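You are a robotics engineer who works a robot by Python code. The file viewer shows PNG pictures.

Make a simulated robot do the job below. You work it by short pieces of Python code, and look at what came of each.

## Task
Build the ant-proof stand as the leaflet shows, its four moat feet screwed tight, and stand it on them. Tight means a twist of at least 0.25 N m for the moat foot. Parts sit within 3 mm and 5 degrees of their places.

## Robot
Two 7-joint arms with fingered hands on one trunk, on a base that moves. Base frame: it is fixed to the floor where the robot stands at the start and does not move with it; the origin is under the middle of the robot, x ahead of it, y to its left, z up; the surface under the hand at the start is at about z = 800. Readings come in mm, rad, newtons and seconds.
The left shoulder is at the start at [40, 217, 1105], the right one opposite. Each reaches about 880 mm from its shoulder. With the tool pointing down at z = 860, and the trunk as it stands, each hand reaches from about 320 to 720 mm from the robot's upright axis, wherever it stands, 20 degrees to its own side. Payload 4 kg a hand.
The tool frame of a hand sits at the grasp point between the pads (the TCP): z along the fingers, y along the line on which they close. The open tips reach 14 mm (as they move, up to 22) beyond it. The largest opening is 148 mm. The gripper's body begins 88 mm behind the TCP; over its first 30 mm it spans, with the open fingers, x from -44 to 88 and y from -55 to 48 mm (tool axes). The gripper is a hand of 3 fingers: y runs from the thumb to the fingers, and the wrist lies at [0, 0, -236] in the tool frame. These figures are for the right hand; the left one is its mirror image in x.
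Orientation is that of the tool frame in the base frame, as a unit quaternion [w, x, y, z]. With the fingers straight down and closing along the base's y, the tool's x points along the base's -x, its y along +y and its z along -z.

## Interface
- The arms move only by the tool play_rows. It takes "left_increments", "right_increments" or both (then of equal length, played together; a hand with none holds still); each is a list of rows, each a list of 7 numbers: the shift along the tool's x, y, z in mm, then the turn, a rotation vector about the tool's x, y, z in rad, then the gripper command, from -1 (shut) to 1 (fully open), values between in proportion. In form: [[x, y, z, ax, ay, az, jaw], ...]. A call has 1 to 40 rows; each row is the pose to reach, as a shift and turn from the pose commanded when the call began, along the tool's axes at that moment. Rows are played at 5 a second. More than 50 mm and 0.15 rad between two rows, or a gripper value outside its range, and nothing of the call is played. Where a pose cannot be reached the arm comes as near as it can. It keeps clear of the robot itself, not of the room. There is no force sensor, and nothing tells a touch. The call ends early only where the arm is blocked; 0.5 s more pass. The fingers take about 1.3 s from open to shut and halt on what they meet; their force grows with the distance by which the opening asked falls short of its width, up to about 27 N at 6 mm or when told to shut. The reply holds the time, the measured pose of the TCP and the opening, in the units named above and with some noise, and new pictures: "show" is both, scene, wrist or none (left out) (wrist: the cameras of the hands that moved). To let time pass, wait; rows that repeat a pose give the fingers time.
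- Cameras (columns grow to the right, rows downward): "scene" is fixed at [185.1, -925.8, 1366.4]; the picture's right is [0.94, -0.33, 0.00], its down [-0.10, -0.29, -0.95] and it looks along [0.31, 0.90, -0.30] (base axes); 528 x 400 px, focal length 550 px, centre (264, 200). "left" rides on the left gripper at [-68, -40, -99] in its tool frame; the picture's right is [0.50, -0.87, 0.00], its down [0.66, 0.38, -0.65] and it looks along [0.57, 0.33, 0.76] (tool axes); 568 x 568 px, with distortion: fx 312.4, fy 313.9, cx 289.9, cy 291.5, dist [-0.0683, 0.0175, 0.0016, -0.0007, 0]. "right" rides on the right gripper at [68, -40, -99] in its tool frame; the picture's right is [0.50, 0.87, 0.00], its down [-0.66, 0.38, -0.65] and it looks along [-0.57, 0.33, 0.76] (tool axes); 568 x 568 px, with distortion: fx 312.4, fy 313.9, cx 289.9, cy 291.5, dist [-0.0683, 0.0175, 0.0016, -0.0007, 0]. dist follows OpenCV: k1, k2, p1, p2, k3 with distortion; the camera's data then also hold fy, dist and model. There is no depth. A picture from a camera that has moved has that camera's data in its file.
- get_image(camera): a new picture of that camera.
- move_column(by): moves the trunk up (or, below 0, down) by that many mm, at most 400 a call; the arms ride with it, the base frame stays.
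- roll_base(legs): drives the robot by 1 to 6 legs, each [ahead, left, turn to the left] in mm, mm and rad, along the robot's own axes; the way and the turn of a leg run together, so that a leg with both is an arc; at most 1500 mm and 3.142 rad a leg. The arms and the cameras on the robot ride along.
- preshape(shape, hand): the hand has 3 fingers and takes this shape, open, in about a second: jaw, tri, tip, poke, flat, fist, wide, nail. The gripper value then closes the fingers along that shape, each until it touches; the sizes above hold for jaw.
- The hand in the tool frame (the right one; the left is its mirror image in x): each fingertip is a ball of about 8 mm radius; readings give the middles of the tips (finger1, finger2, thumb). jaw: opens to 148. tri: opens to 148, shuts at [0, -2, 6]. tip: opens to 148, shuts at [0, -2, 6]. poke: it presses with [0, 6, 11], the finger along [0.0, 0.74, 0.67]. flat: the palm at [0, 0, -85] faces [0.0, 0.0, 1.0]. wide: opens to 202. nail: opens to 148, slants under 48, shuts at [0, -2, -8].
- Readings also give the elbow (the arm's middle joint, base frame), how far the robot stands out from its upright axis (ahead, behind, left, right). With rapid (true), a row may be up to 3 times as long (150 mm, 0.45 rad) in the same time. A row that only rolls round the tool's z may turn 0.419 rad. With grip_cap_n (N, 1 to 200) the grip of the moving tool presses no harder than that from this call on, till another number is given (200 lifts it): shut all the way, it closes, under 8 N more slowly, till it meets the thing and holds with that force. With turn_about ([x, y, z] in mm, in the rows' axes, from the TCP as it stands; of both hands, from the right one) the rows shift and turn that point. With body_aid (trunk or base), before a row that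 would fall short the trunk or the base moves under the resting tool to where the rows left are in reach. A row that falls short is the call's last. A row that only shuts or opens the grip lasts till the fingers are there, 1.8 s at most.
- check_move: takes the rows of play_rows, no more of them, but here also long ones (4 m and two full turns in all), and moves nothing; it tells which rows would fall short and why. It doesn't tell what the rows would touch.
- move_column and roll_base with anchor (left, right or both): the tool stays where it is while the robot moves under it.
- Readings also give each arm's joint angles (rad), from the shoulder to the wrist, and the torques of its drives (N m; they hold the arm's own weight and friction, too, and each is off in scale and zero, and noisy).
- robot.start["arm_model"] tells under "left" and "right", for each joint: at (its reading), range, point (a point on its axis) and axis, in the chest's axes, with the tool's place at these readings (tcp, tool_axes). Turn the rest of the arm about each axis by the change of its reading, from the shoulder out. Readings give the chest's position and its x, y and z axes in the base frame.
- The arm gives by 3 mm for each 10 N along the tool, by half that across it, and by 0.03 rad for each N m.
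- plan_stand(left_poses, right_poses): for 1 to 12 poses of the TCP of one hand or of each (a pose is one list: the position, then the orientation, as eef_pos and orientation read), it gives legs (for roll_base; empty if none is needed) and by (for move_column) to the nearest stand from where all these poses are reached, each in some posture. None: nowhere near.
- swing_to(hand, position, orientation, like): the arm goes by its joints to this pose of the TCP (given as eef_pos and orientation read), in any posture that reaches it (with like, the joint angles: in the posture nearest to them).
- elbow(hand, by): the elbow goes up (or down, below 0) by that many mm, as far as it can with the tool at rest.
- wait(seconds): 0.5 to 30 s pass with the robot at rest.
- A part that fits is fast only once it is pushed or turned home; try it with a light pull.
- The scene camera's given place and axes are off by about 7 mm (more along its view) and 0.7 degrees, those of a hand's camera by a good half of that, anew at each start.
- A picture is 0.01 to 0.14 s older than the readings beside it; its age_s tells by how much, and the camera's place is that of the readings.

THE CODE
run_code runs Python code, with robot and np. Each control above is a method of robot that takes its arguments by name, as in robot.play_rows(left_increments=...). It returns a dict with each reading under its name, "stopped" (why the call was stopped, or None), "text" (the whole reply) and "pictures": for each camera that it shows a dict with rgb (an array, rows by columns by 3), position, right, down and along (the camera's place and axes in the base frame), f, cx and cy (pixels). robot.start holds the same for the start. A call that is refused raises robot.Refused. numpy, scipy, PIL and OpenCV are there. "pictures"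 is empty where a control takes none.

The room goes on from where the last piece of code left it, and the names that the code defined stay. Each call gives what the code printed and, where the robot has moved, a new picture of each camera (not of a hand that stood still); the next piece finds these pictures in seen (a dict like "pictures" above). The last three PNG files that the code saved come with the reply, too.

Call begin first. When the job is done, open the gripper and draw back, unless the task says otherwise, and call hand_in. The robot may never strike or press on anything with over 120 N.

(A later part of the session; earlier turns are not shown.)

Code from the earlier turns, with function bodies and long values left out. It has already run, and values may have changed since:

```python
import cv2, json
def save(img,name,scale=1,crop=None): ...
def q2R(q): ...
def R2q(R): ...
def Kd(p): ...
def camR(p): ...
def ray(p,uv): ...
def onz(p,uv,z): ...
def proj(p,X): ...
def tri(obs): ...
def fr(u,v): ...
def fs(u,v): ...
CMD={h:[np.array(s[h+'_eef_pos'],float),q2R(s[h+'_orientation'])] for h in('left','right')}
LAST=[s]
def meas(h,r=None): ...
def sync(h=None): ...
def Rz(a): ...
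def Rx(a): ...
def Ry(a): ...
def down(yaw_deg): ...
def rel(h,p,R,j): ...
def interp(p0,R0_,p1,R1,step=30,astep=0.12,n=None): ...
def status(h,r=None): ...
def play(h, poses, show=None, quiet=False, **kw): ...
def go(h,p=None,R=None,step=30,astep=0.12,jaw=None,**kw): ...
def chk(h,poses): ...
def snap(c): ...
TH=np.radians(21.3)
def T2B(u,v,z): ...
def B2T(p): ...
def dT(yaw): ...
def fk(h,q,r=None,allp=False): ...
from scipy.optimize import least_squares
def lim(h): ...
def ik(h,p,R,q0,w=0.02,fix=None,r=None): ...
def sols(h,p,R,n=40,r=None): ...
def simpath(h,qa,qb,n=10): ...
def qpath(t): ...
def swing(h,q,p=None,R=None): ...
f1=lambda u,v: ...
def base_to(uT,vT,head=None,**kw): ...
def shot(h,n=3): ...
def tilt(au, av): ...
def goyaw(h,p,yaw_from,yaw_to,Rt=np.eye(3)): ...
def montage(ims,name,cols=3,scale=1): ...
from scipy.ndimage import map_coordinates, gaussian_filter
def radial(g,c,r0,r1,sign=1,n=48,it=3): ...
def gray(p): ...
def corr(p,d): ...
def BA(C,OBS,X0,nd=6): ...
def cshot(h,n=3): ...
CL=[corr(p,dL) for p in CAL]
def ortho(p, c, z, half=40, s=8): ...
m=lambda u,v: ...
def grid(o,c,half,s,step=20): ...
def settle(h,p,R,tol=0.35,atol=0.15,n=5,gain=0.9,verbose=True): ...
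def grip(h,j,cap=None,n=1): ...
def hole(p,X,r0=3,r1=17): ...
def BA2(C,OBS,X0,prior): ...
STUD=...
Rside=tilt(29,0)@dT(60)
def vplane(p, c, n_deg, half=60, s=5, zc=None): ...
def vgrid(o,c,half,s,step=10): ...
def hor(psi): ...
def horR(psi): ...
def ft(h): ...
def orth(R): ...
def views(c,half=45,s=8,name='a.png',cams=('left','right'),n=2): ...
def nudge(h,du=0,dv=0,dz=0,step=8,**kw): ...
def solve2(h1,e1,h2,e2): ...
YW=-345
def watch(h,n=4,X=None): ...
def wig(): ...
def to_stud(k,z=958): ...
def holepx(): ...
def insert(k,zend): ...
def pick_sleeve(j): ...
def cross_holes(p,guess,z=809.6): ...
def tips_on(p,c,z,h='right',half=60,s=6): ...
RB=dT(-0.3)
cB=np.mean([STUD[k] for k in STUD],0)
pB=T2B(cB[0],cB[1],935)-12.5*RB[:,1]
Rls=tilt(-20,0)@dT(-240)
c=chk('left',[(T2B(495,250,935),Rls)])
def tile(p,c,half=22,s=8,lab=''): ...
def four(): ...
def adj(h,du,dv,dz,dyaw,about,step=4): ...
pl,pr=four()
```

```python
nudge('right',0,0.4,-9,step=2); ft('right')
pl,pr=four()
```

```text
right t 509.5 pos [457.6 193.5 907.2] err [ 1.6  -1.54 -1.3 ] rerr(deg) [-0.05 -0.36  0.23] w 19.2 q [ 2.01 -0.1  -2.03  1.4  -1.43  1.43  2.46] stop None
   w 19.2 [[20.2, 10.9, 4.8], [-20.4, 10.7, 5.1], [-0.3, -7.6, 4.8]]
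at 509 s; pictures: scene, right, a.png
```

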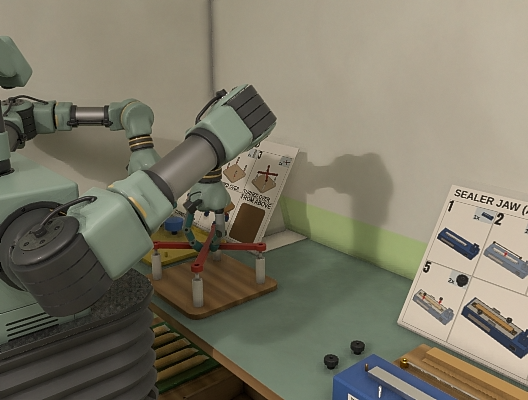

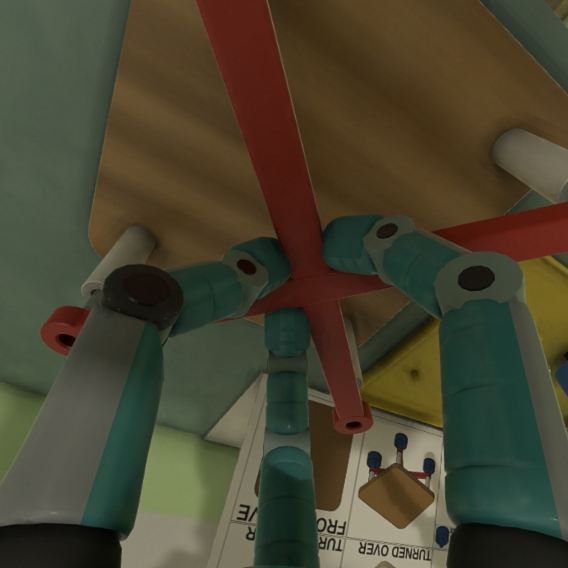

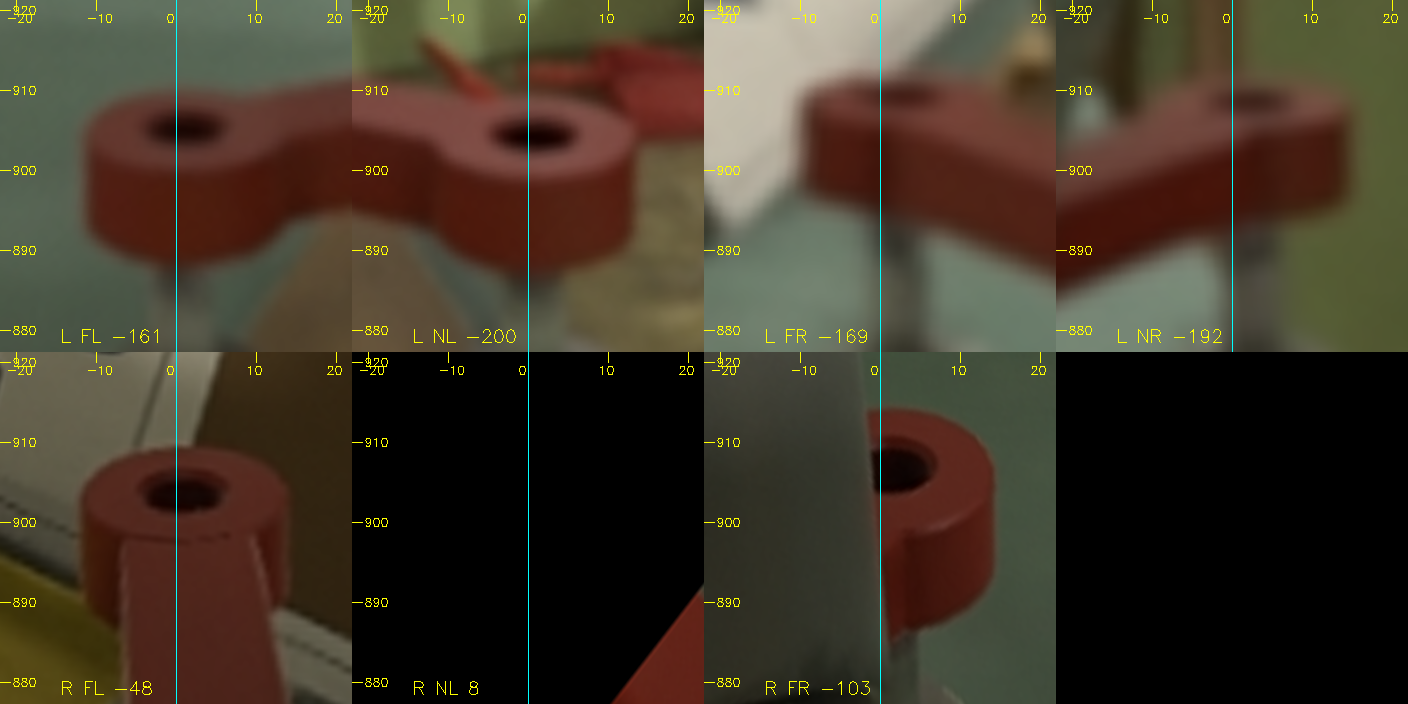

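```python
nudge('right',0,0,-20,step=3); ft('right')
grip('right',-0.3,cap=200)
nudge('right',0,0,80,step=15)
pl=cshot('left')
montage([tile(pl,STUD[k]-[0,0,12],lab='L '+k) for k in('FL','NL','FR','NR')],'a.png',cols=4)
```

```text
right t 511.6 pos [456.5 195.7 887.5] err [ 0.5   0.66 -1.  ] rerr(deg) [-0.07 -0.25  0.23] w 19.3 q [ 1.98 -0.1  -2.04  1.4  -1.45  1.4   2.48] stop None
   w 19.3 [[20.2, 10.9, 4.8], [-20.4, 10.7, 5.1], [0.1, -7.6, 5.4]]
right grip 52.0 [[29.8, 17.1, 5.5], [-30.0, 16.6, 6.1], [0.0, -34.3, 6.0]]
right t 514.9 pos [457.  194.8 966.7] err [ 1.   -0.24 -1.8 ] rerr(deg) [-0.05 -0.36  0.23] w 51.6 q [ 2.11 -0.1  -1.99  1.33 -1.38  1.55  2.35] stop None
at 515 s; pictures: scene, right, a.png
```

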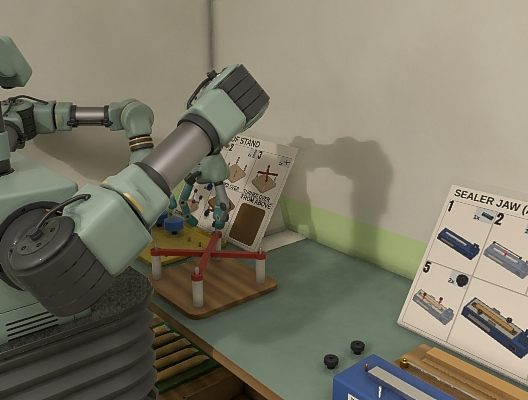

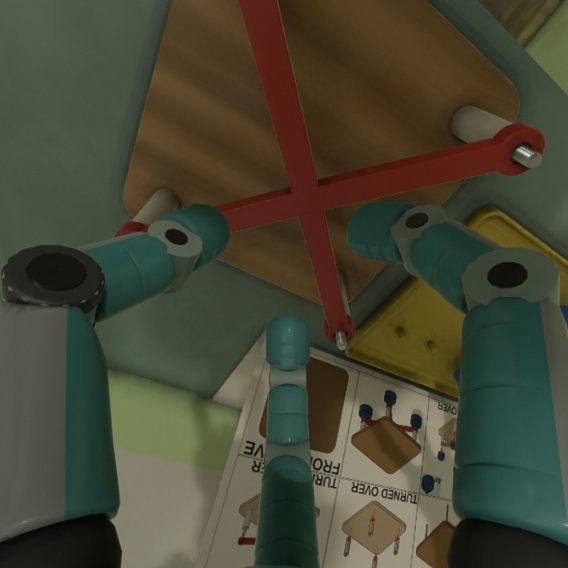

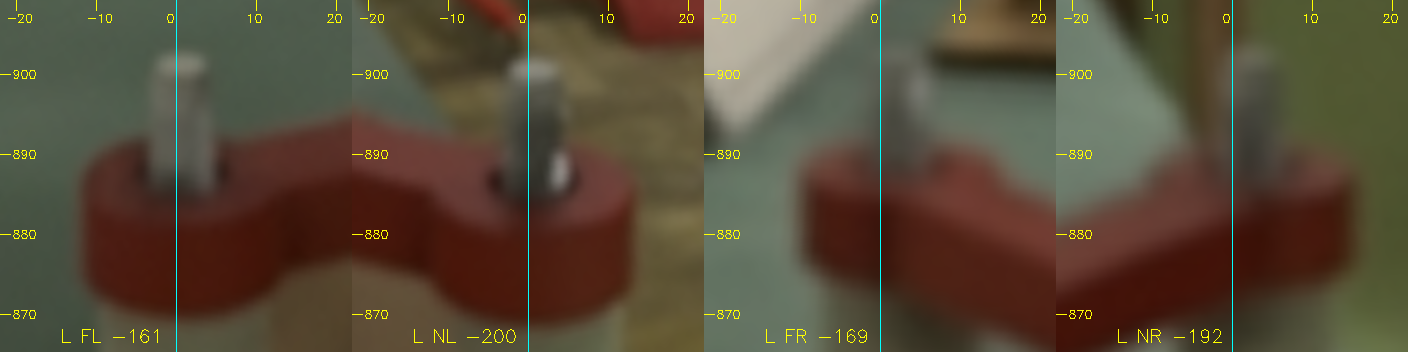

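```python
go('right',T2B(495,-190,970),dT(60)); grip('right',1)
go('right',T2B(492,-210,885),Rside)
go('left',T2B(540,300,960),dT(-280))
FV=[]
for u,v,z,yw in [(555,340,930,-345),(520,345,930,-420),(555,370,930,-300)]:
    go('left',T2B(u,v,z),dT(yw)); print(B2T(LAST[0]['left_elbow'])); FV.append(cshot('left'))
FV.append(CL[0]); 
montage([grid(ortho(p,(555,395),849.5,100,3.5),(555,395),100,3.5) for p in FV],'a.png',cols=2)
```

```text
right t 517.3 pos [531.7   1.6 969.4] err [ 1.5  -1.19 -0.6 ] rerr(deg) [ 0.  -0.   0.1] w 51.6 q [ 2.17  0.43 -2.06  1.77 -1.51  1.53  1.19] stop None
right grip 146.3 [[71.2, 41.3, 5.8], [-70.9, 41.9, 6.5], [-0.1, -81.7, 5.4]]
right t 520.3 pos [536.4 -17.4 883.8] err [ 1.73 -0.46 -1.2 ] rerr(deg) [-0.03 -0.15 -0.13] w 146.6 q [ 1.85  0.81 -1.95  1.89 -1.42  1.08  1.12] stop None
left t 522.8 pos [394.7 472.7 961.1] err [ 0.56 -2.96  1.1 ] rerr(deg) [-0.03  0.32  0.15] w 145.6 q [ 2.16  0.89 -2.16  1.51 -1.77  1.79 -0.24] stop None
left t 525.5 pos [393.6 517.2 931.2] err [ 0.02 -1.18  1.2 ] rerr(deg) [-0.22  0.29 -0.05] w 145.6 q [ 2.09  0.91 -2.19  1.38 -1.76  1.74 -1.49] stop None
[ 280.12  409.31 1193.5 ]
left t 528.3 pos [358.6 509.3 929.4] err [-0.56 -1.02 -0.6 ] rerr(deg) [-0.22  0.08 -0.2 ] w 145.6 q [ 2.16  1.   -2.21  1.54 -1.8   1.75 -2.74] stop None
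[ 249.98  431.68 1191.7 ]
left t 532.5 pos [380.8 546.4 930.1] err [-1.89  0.07  0.1 ] rerr(deg) [-0.24  0.1   0.1 ] w 145.6 q [ 2.02  0.96 -2.06  1.32 -1.88  1.85 -0.82] stop None
[ 272.92  421.13 1174.3 ]
at 533 s; pictures: scene, right, left, a.png
```

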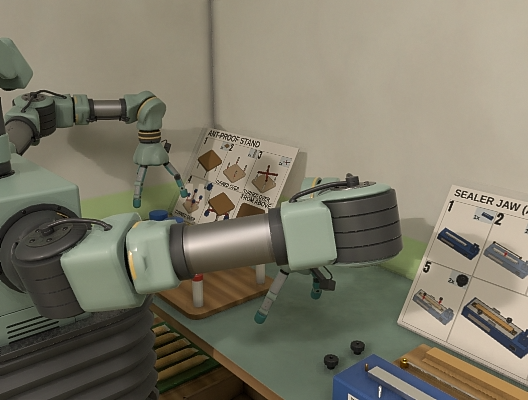

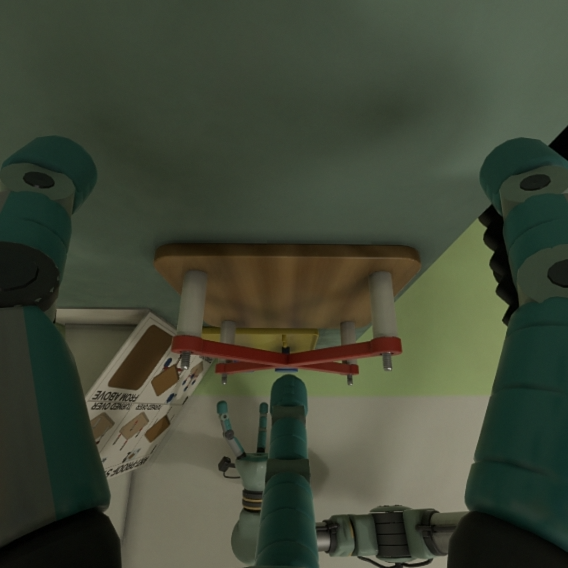

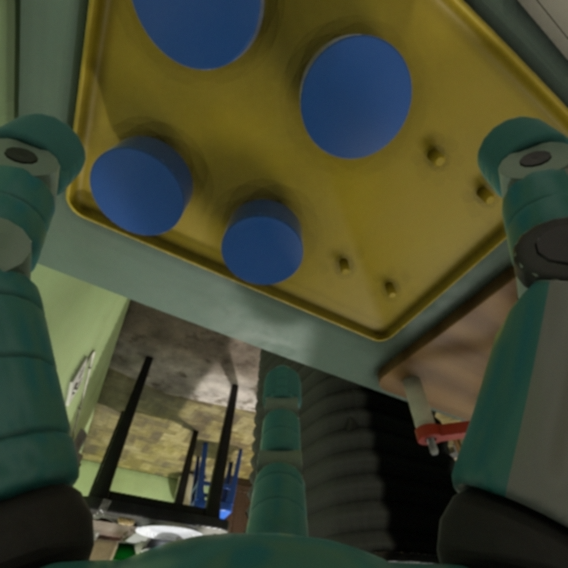

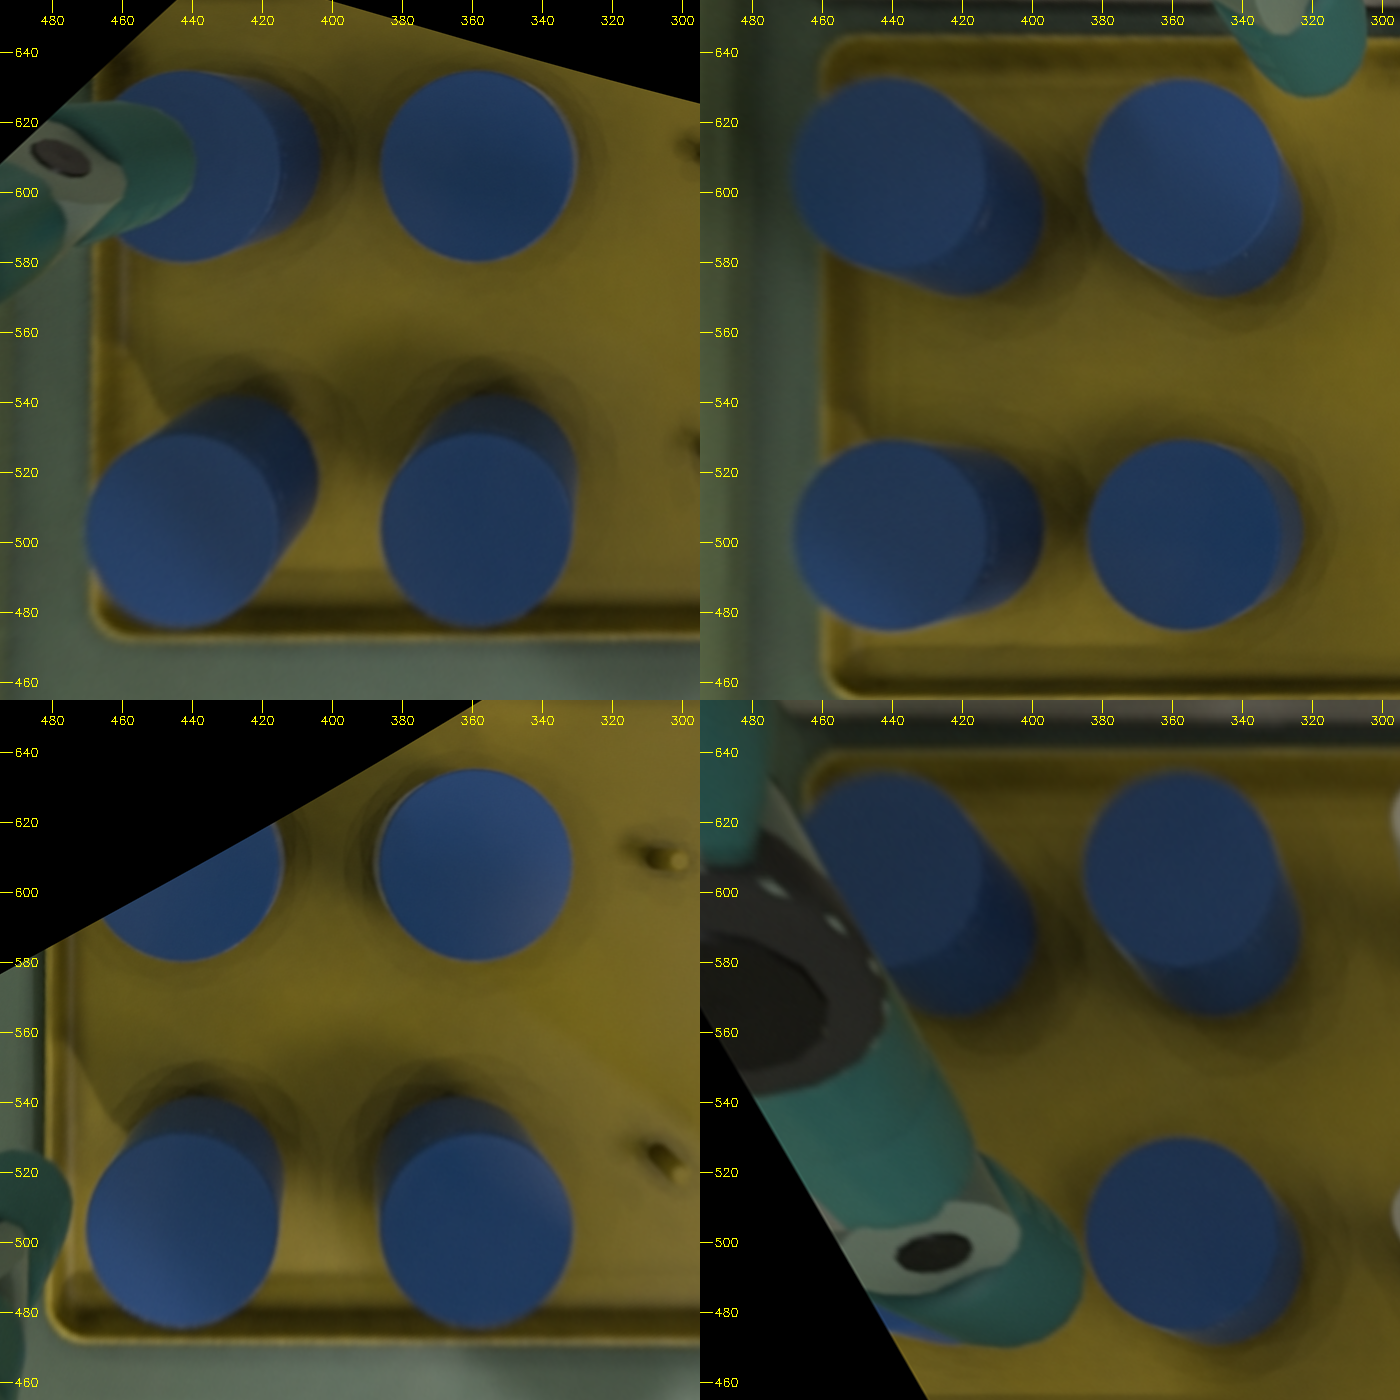

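```python
FEET=[np.array([607.3,358.5,848.5]),np.array([502.8,358.3,848.5]),np.array([607.3,441.5,848.5]),np.array([502.8,442,848.5])]
RF,HF=27.4,26.0
def blue(p):
    a=p['rgb'].astype(np.float32); return (a[...,2]-a[...,1])
def sil_points(p,c,n=90):
    a=np.linspace(0,2*np.pi,n,endpoint=False); ring=np.stack([np.cos(a),np.sin(a),0*a],1)*RF
    P3=np.vstack([ring,ring-[0,0,HF]]); cam=B2T(p['position']); d=(cam-c)[:2]; ph=np.arctan2(d[1],d[0]); al=np.arccos(min(RF/np.linalg.norm(d),1))
    face=np.cos(a-ph)>np.cos(al)
    top_vis=cam[2]>c[2]; bot_vis=cam[2]<c[2]-HF
    pts=[ring[face!=top_vis],ring[face!=bot_vis]-[0,0,HF]]
    if np.linalg.norm(d)>RF:
        for sgn in(1,-1):
            pts.append(np.array([[RF*np.cos(ph+sgn*al),RF*np.sin(ph+sgn*al),-z] for z in np.linspace(3,HF-3,10)]))
    return np.vstack(pts)
def fit_foot(ps,c0,zprior=None,search=9,dbg=False):
    c=np.array(c0,float)
    for it in range(4):
        data=[]
        for p in ps:
            B=gaussian_filter(blue(p),0.5); A=p['rgb'].astype(np.float32)
            P3=sil_points(p,c); uv=proj(p,(Rz(TH)@(P3+c).T).T)
            hull=cv2.convexHull(proj(p,(Rz(TH)@(np.vstack([P3])+c).T).T).astype(np.float32))[:,0].astype(float); cen=hull.mean(0)
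            for q3,q in zip(P3,uv):
                i=np.argmin(np.linalg.norm(hull-q,axis=1)); 
                # normal from nearest hull edge
                best=None
                for a_,b_ in zip(hull,np.roll(hull,-1,0)):
                    e=b_-a_; L=np.linalg.norm(e)
                    if L<1e-6: continue
                    t=np.clip((q-a_)@e/L**2,0,1); dd=np.linalg.norm(a_+t*e-q)
                    if best is None or dd<best[0]: best=(dd,e/L)
                n=np.array([best[1][1],-best[1][0]]); n*=np.sign(n@(q-cen))
                w=search if it<2 else 3
                ts=np.arange(-w-3,w+3.01,0.25); xy=q+ts[:,None]*n
                if xy.min()<1 or xy.max()>566: continue
                v=map_coordinates(B,[xy[:,1],xy[:,0]],order=1); gr=-np.gradient(gaussian_filter(v,2)); gr[:12]=0; gr[-12:]=0; k=np.argmax(gr)
                if k<12 or k>len(ts)-13 or v[k-11]<8 or v[k+11]>3: continue
                o=A[int(round(xy[k+12,1])),int(round(xy[k+12,0]))]
                if o[1]>1.45*o[0] and o[2]>1.25*o[0]: continue   # finger
                mid=(v[k-11]+v[k+11])/2; seg=v[k-11:k+12]; kk=np.where(seg<mid)[0][0]; t=ts[k-11+kk-1]+0.25*(seg[kk-1]-mid)/(seg[kk-1]-seg[kk])
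                data.append((ps.index(p) if False else id(p),q3,q+t*n,n))
        grp=[(p,[d for d in data if d[0]==id(p)]) for p in ps]
        def f(x):
            out=[]
            for p,ds in grp:
                if not ds: continue
                uv=proj(p,(Rz(TH)@(np.array([d[1] for d in ds])+x).T).T); out.append(((uv-np.array([d[2] for d in ds]))*np.array([d[3] for d in ds])).sum(1))
            if zprior is not None: out.append([100*(x[2]-zprior)])
            return np.concatenate(out)
        o=least_squares(f,c,loss='cauchy',f_scale=0.7); c=o.x
    if dbg: print('fit',c,'n',[len(ds) for _,ds in grp],'med',np.median(np.abs(o.fun)))
    return c
print(fit_foot(FV[:3],FEET[0],dbg=True),fit_foot(FV[:3],FEET[1],dbg=True),fit_foot(FV[:3],FEET[3],dbg=True))
def pick_foot(j):
    u,v,z=FEET[j]
    go('left',T2B(u,v,950),dT(YW)); grip('left',-0.05,cap=200)
    go('left',T2B(u+1.5,v+1,885),step=20); print(B2T(LAST[0]['left_elbow']))
    X=fit_foot([cshot('left')],FEET[j],zprior=z,dbg=True); d=X[:2]-B2T(meas('left')[0])[:2]; print('offset',d)
    if np.linalg.norm(d)>5: return False
    nudge('left',d[0],d[1],-42,step=10); print(B2T(LAST[0]['left_elbow']))
    p0=cshot('left'); grip('left',-0.35); r=robot.wait(seconds=0.5); p1=cshot('left')
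    nudge('left',0,0,22,step=5); ft('left'); p2=cshot('left')
    montage([p['rgb'][110:390,145:425] for p in (p0,p1,p2)],'a.png',scale=2)
    return True
pick_foot(0)
```

```text
fit [607.47 358.77 849.31] n [105, 98, 110] med 0.5341918162571533
fit [501.79 358.22 848.13] n [76, 89, 69] med 0.7168251891400377
fit [501.76 443.42 848.23] n [85, 101, 79] med 0.5455045463818143
[607.47 358.77 849.31] [501.79 358.22 848.13] [501.76 443.42 848.23]
left t 534.6 pos [436.8 553.9 949.1] err [ 1.21 -0.71 -0.9 ] rerr(deg) [ 0.   -0.   -0.19] w 145.6 q [ 1.99  0.77 -2.1   1.   -1.79  1.87 -1.75] stop None
left grip 69.5 [[-36.5, 21.1, 5.7], [37.1, 22.1, 6.1], [0.0, -42.8, 5.5]]
left t 538.2 pos [437.7 555.4 885.1] err [ 1.08 -0.69  0.1 ] rerr(deg) [-0.22 -0.07 -0.19] w 69.5 q [ 1.87  0.8  -2.06  1.04 -1.78  1.73 -1.66] stop None
[ 326.57  380.35 1151.5 ]
fit [610.74 358.7  848.5 ] n [75] med 0.24608217078927097
offset [1.19 0.23]
left t 539.6 pos [437.  556.2 843.1] err [-0.65 -0.54  0.1 ] rerr(deg) [-0.25  0.04 -0.19] w 69.5 q [ 1.78  0.81 -2.04  1.05 -1.78  1.64 -1.62] stop None
[ 329.38  380.12 1127.5 ]
left grip 51.5 [[-27.0, 16.2, 5.0], [28.1, 16.5, 5.2], [-0.1, -32.3, 4.9]]
left t 543.1 pos [438.2 555.5 864.8] err [ 0.55 -1.24 -0.2 ] rerr(deg) [-0.22 -0.07 -0.19] w 51.5 q [ 1.82  0.8  -2.05  1.05 -1.78  1.69 -1.64] stop None
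   w 51.5 [[-27.7, 15.4, 4.7], [28.0, 16.5, 5.4], [-0.1, -32.3, 4.9]]
at 543 s; pictures: scene, left, a.png
```

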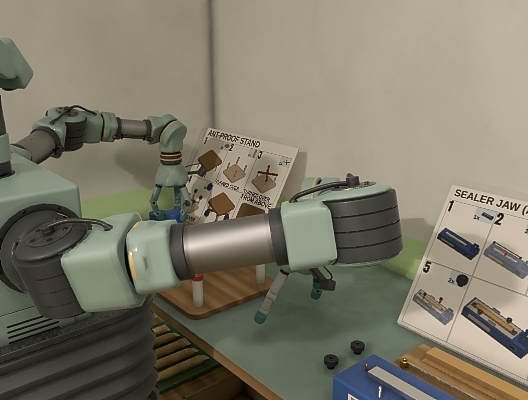

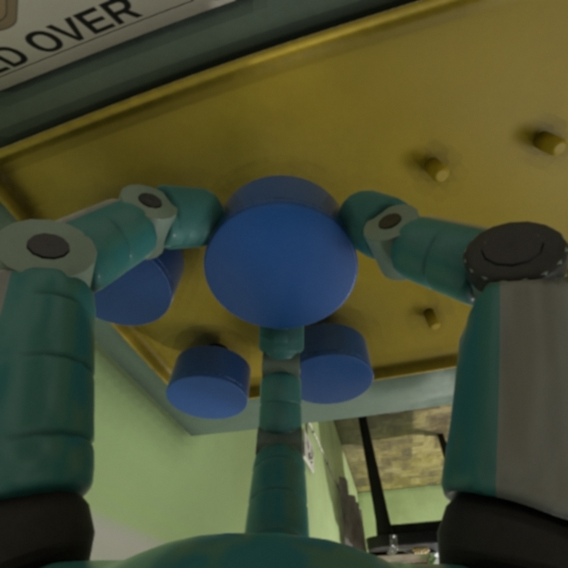

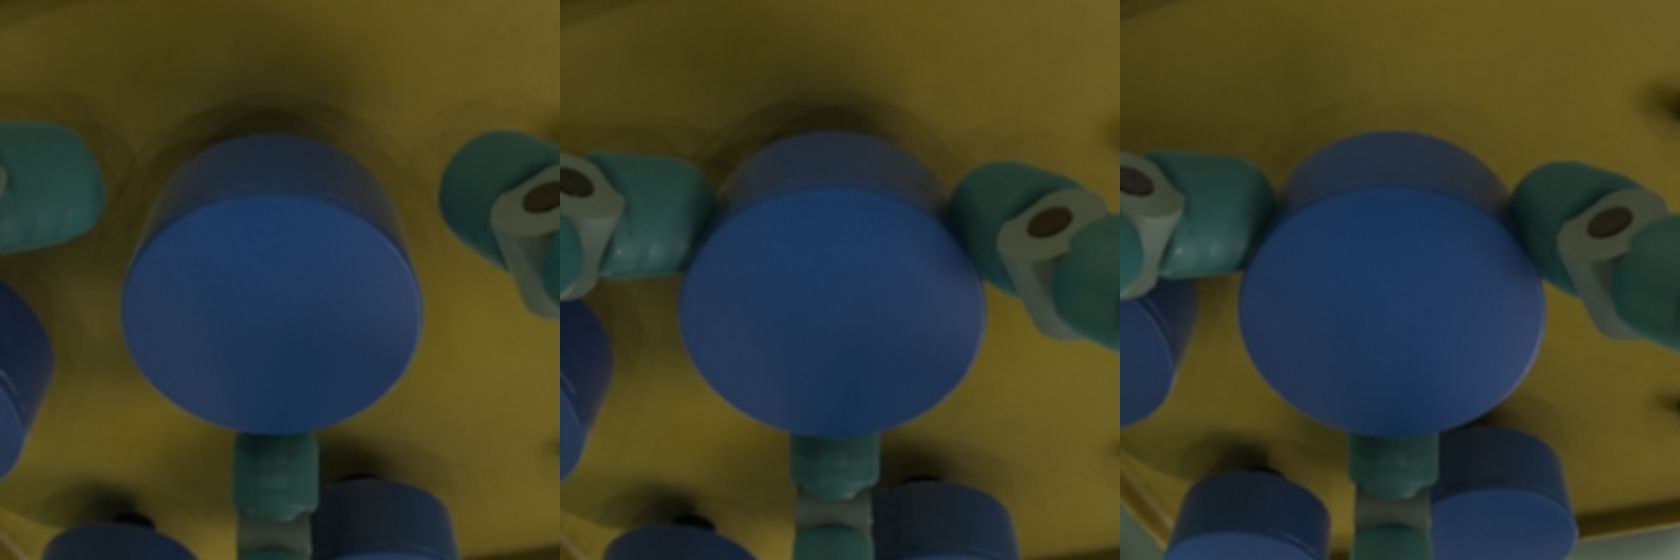

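```python
go('left',T2B(607,358,965),step=15)
go('left',T2B(590,230,965),dT(-250),step=15,astep=0.1); ft('left')
go('left',T2B(581.5,113.5,975),dT(-150),step=15,astep=0.1); ft('left')
pl=cshot('left'); pr=cshot('right')
save(pl['rgb'],'b.png',2)
montage([tile(pr,STUD['FL']+[0,0,40],60,6),tile(pl,STUD['FL'],60,6)],'a.png',cols=2)
```

```text
left t 545.2 pos [435.9 553.4 965.3] err [ 0.41 -0.64  0.3 ] rerr(deg) [-0.22 -0.07 -0.19] w 51.6 q [ 2.02  0.76 -2.11  0.99 -1.8   1.91 -1.78] stop None
left t 549.1 pos [465.7 427.  965.2] err [-0.45 -1.61  0.2 ] rerr(deg) [-0.37  0.29 -0.43] w 51.5 q [ 1.99  0.71 -1.94  1.33 -1.85  1.9   0.29] stop None
   w 51.5 [[-28.5, 15.8, 5.0], [28.0, 15.8, 5.1], [-0.1, -32.3, 4.9]]
left t 553.4 pos [500.1 314.3 974.8] err [-0.45 -2.68 -0.2 ] rerr(deg) [ 0.05 -0.1  -0.12] w 51.6 q [ 1.89  0.55 -1.71  1.41 -1.98  2.01  2.28] stop None
   w 51.6 [[-27.6, 17.2, 5.1], [28.0, 15.8, 5.1], [-0.1, -32.3, 4.9]]
at 553 s; pictures: scene, left, b.png, a.png
```

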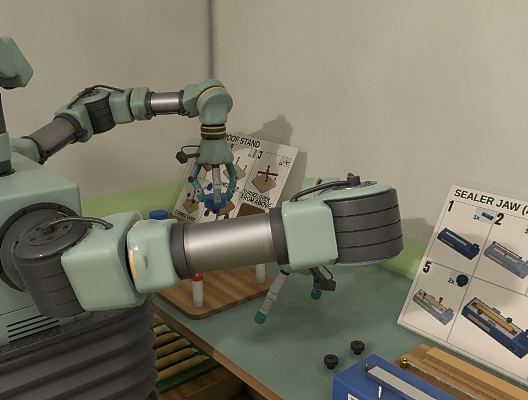

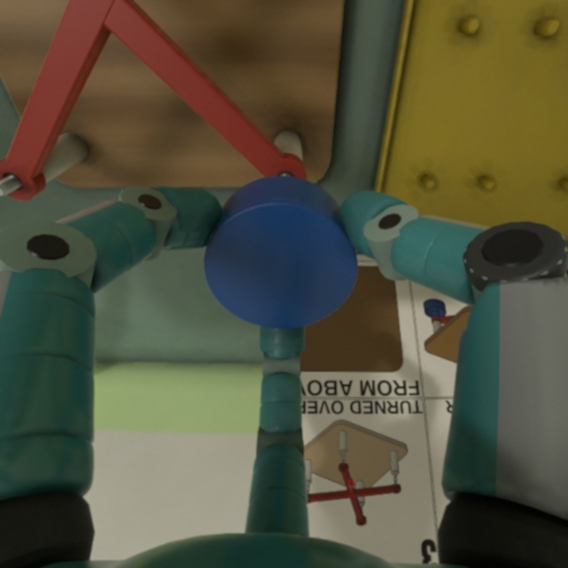

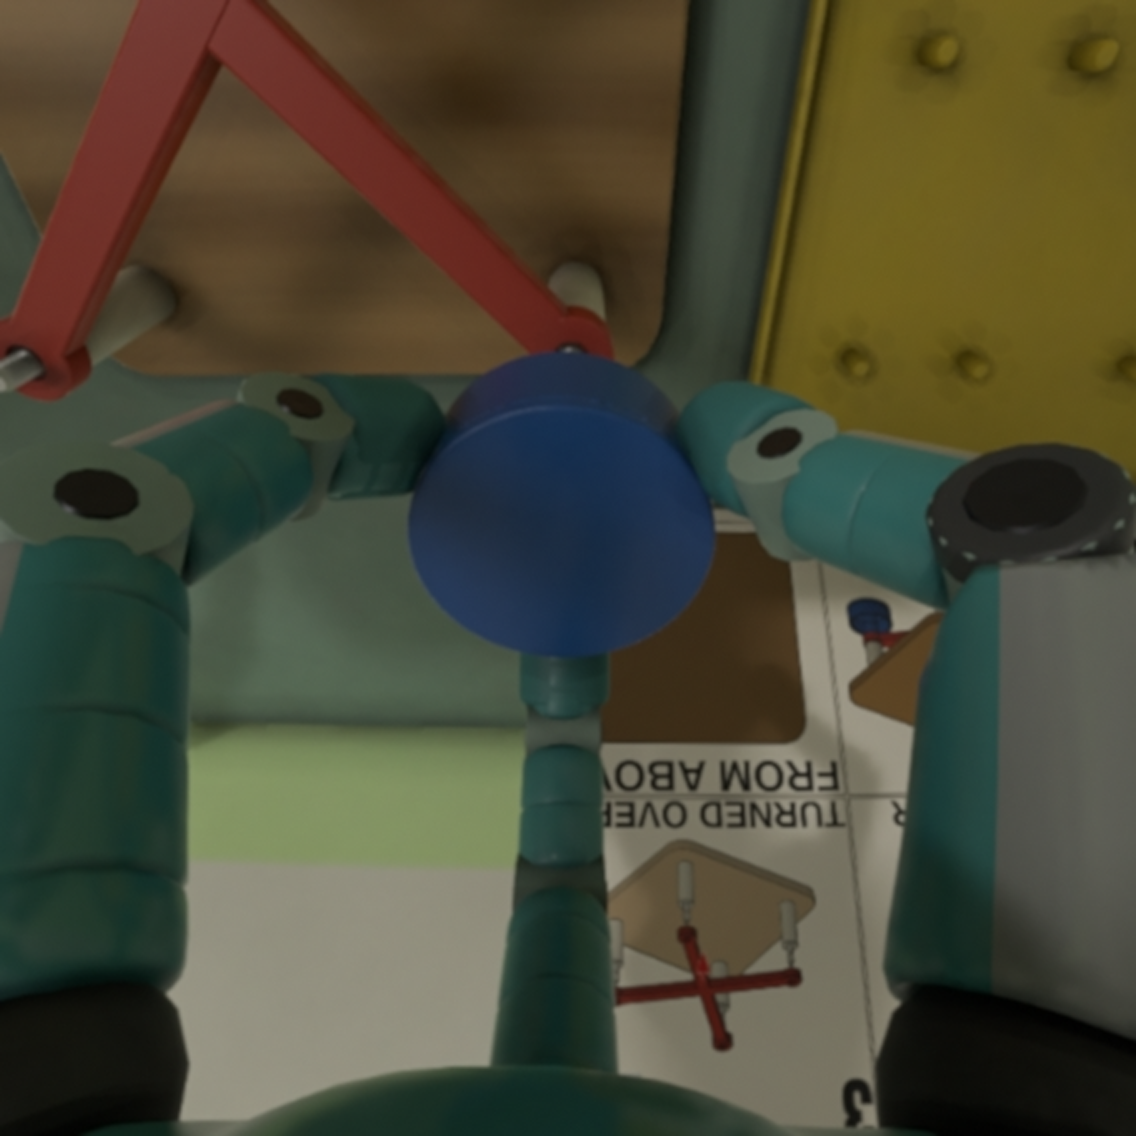

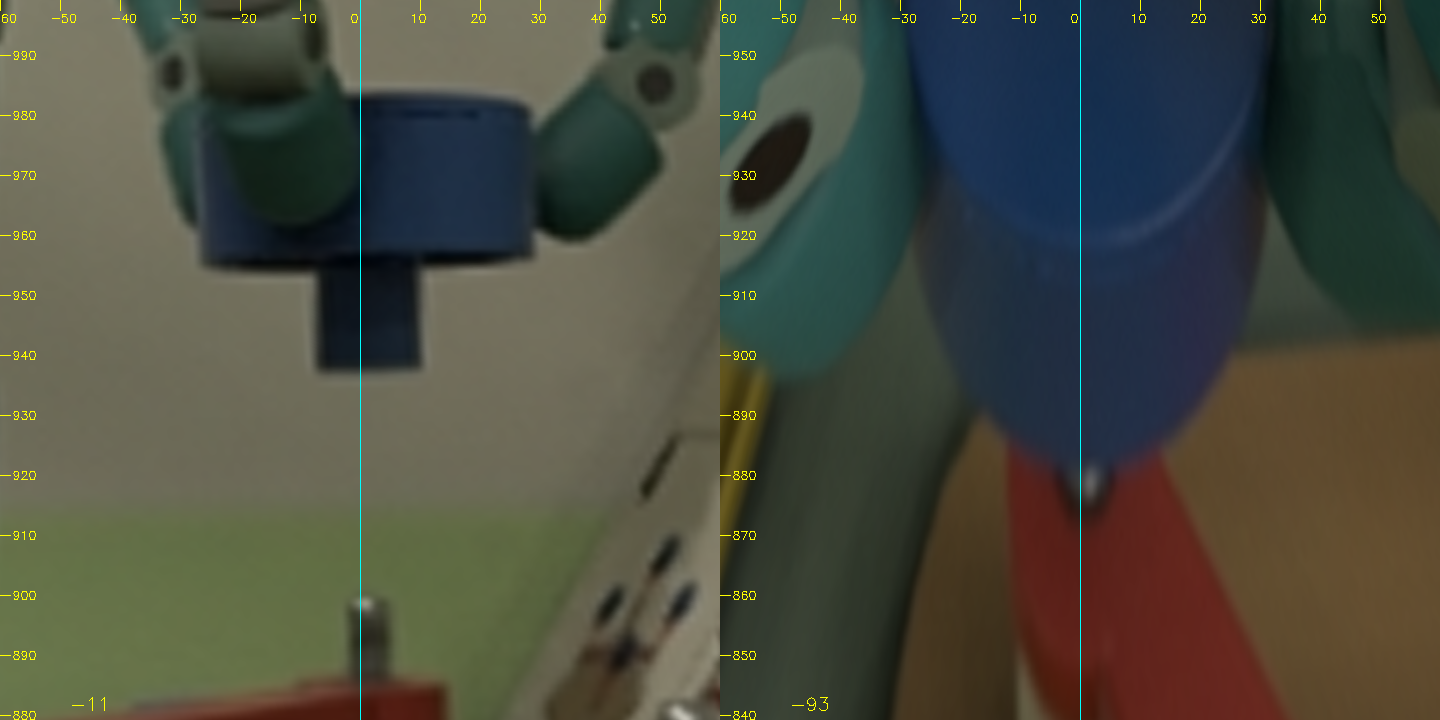

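```python
pl_hi=pl
nudge('left',0,0.9,-34,step=8)
def footviews(k,z=899.3):
    pl=cshot('left'); pr=cshot('right'); c=STUD[k].copy(); c[2]=z
    montage([tile(pr,c+[0,0,15],40,9,'R'),tile(pl,c-[0,0,35],60,6,'L')],'a.png',cols=2); return pl,pr
pl,pr=footviews('FL')
print(fit_foot([pl,pr],STUD['FL']+[0,0,48],dbg=True))
```

```text
left t 555.1 pos [500.1 316.1 943.3] err [-0.12 -1.72  2.3 ] rerr(deg) [ 0.05 -0.1  -0.22] w 51.0 q [ 1.83  0.56 -1.7   1.45 -2.    1.96  2.33] stop None
fit [580.14 113.75 947.88] n [71, 49] med 0.22142633561991595
[580.14 113.75 947.88]
at 555 s; pictures: scene, left, a.png
```

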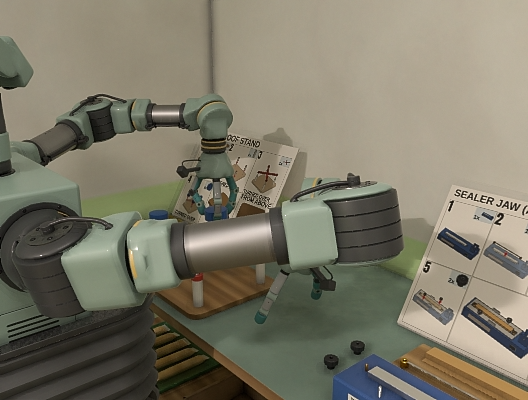

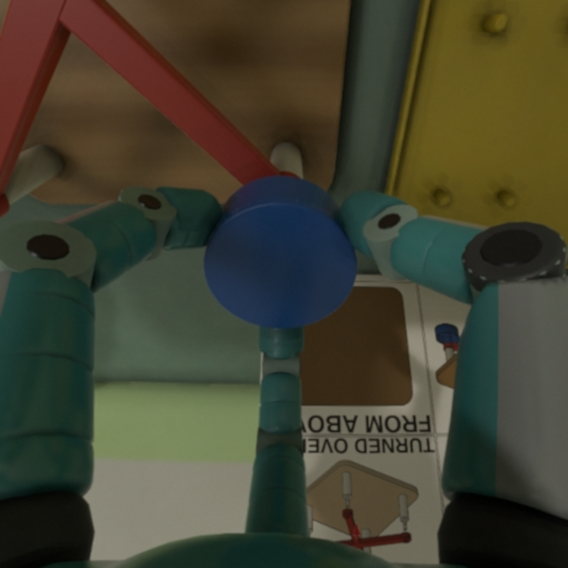

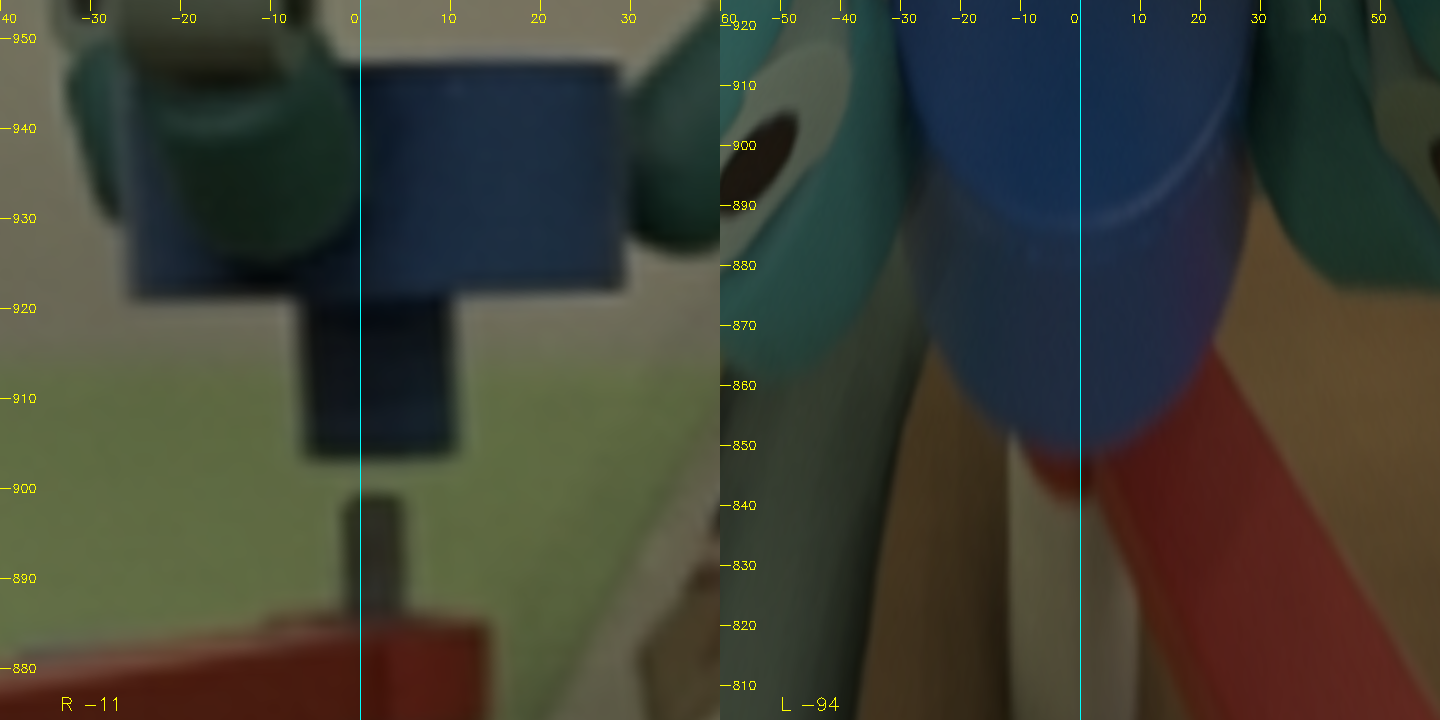

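```python
def tq(h): print('  torques',LAST[0][h+'_joint torques'])
tq('left')
nudge('left',-0.8,-0.3,-8,step=2); tq('left'); ft('left')
pl,pr=footviews('FL')
print(fit_foot([pl,pr],STUD['FL']+[0,0,42],dbg=True))
```

```text
torques [17.41, -1.26, 7.32, -1.54, 0.15, -0.01, 0.12]
left t 556.7 pos [499.5 315.1 933.6] err [-0.09 -2.15  0.6 ] rerr(deg) [ 0.05 -0.1  -0.22] w 51.0 q [ 1.81  0.57 -1.7   1.46 -2.01  1.94  2.34] stop None
  torques [17.42, -1.22, 7.32, -1.22, 0.23, 0.07, 0.18]
   w 51.0 [[-27.6, 17.2, 5.1], [28.2, 16.9, 4.6], [-0.1, -32.3, 4.9]]
fit [578.77 112.95 938.66] n [72, 49] med 0.2589654422796969
[578.77 112.95 938.66]
at 557 s; pictures: scene, left, a.png
```

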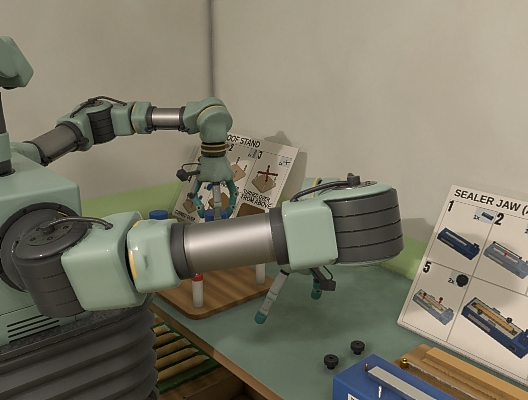

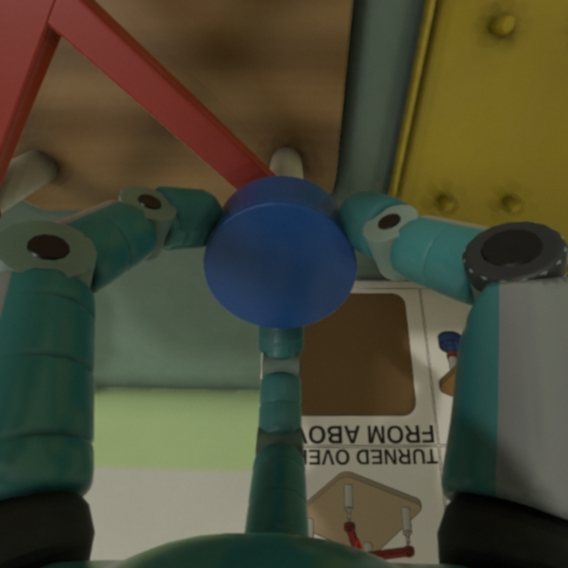

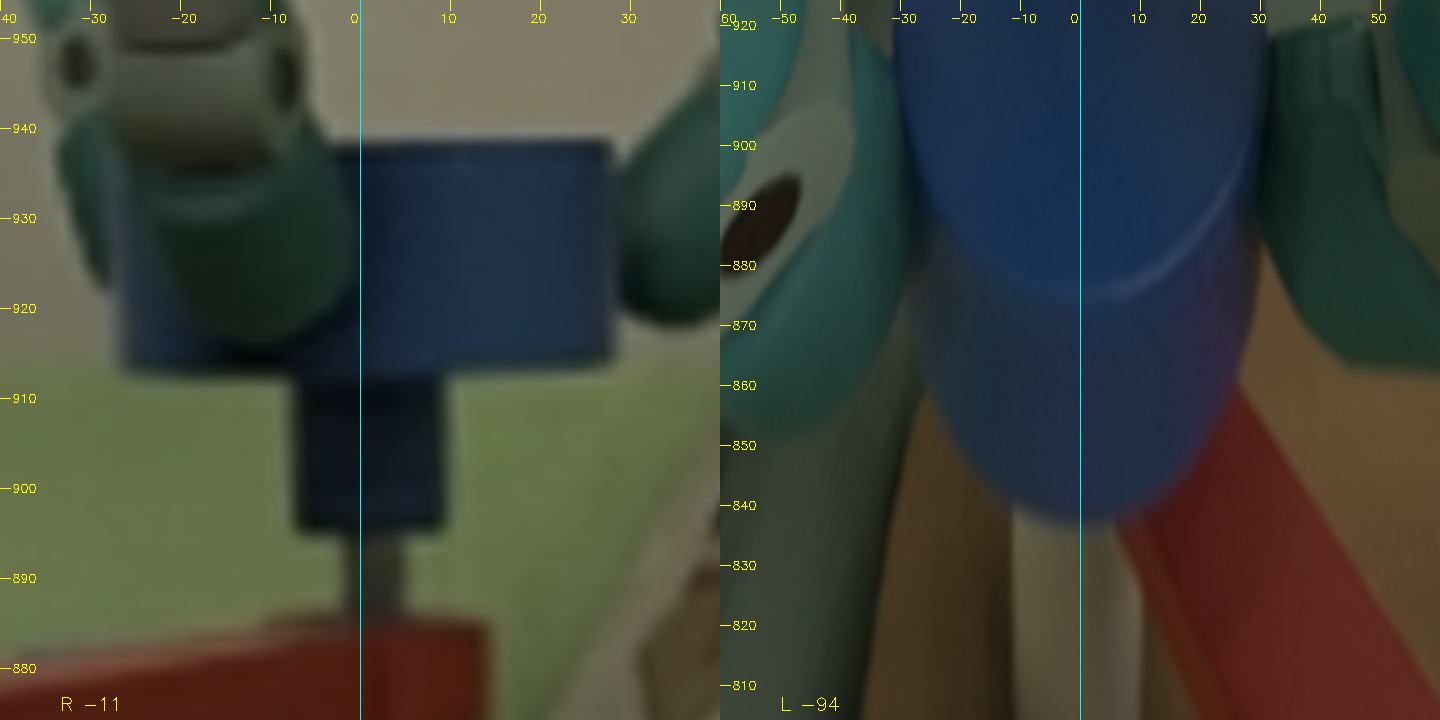

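```python
def zfoot(k,z0):
    pl=cshot('left',1); pr=cshot('right',1); return fit_foot([pl,pr],np.r_[STUD[k][:2],z0])
t0=LAST[0]['left_joint torques'][0]; zf=938.6
for i in range(5):
    nudge('left',0,0,-2,quiet=True); X=zfoot('FL',zf); zf=X[2]
    print('cmd z',CMD['left'][0][2],'meas',meas('left')[0][2],'foot',X,LAST[0]['left_joint torques'],LAST[0]['left_fingertips'])
    if LAST[0]['left_joint torques'][0]<t0-2.5: break
pl,pr=footviews('FL')
```

```text
cmd z 931.0 meas 932.1 foot [579.38 112.76 936.14] [16.95, -1.28, 7.77, -1.37, 0.23, 0.04, 0.2] [[-27.6, 17.2, 5.1], [28.2, 16.9, 4.6], [-0.1, -32.3, 4.9]]
cmd z 929.0 meas 929.1 foot [579.77 113.06 934.71] [17.83, -2.43, 7.55, -1.31, 0.39, 0.21, 0.13] [[-26.7, 17.1, 5.0], [27.5, 15.9, 5.9], [-0.1, -32.3, 4.9]]
cmd z 927.0 meas 929.0 foot [579.75 113.   934.66] [16.46, -2.5, 7.39, -1.22, 0.38, 0.04, 0.19] [[-26.7, 17.1, 5.0], [27.5, 15.9, 5.9], [-0.1, -32.3, 4.9]]
cmd z 925.0 meas 928.7 foot [579.76 113.05 934.69] [14.71, -1.3, 5.99, -0.63, 0.21, 0.13, 0.18] [[-26.7, 17.1, 5.0], [27.7, 16.8, 5.2], [-0.1, -32.3, 4.9]]
at 559 s; pictures: scene, left, a.png
```

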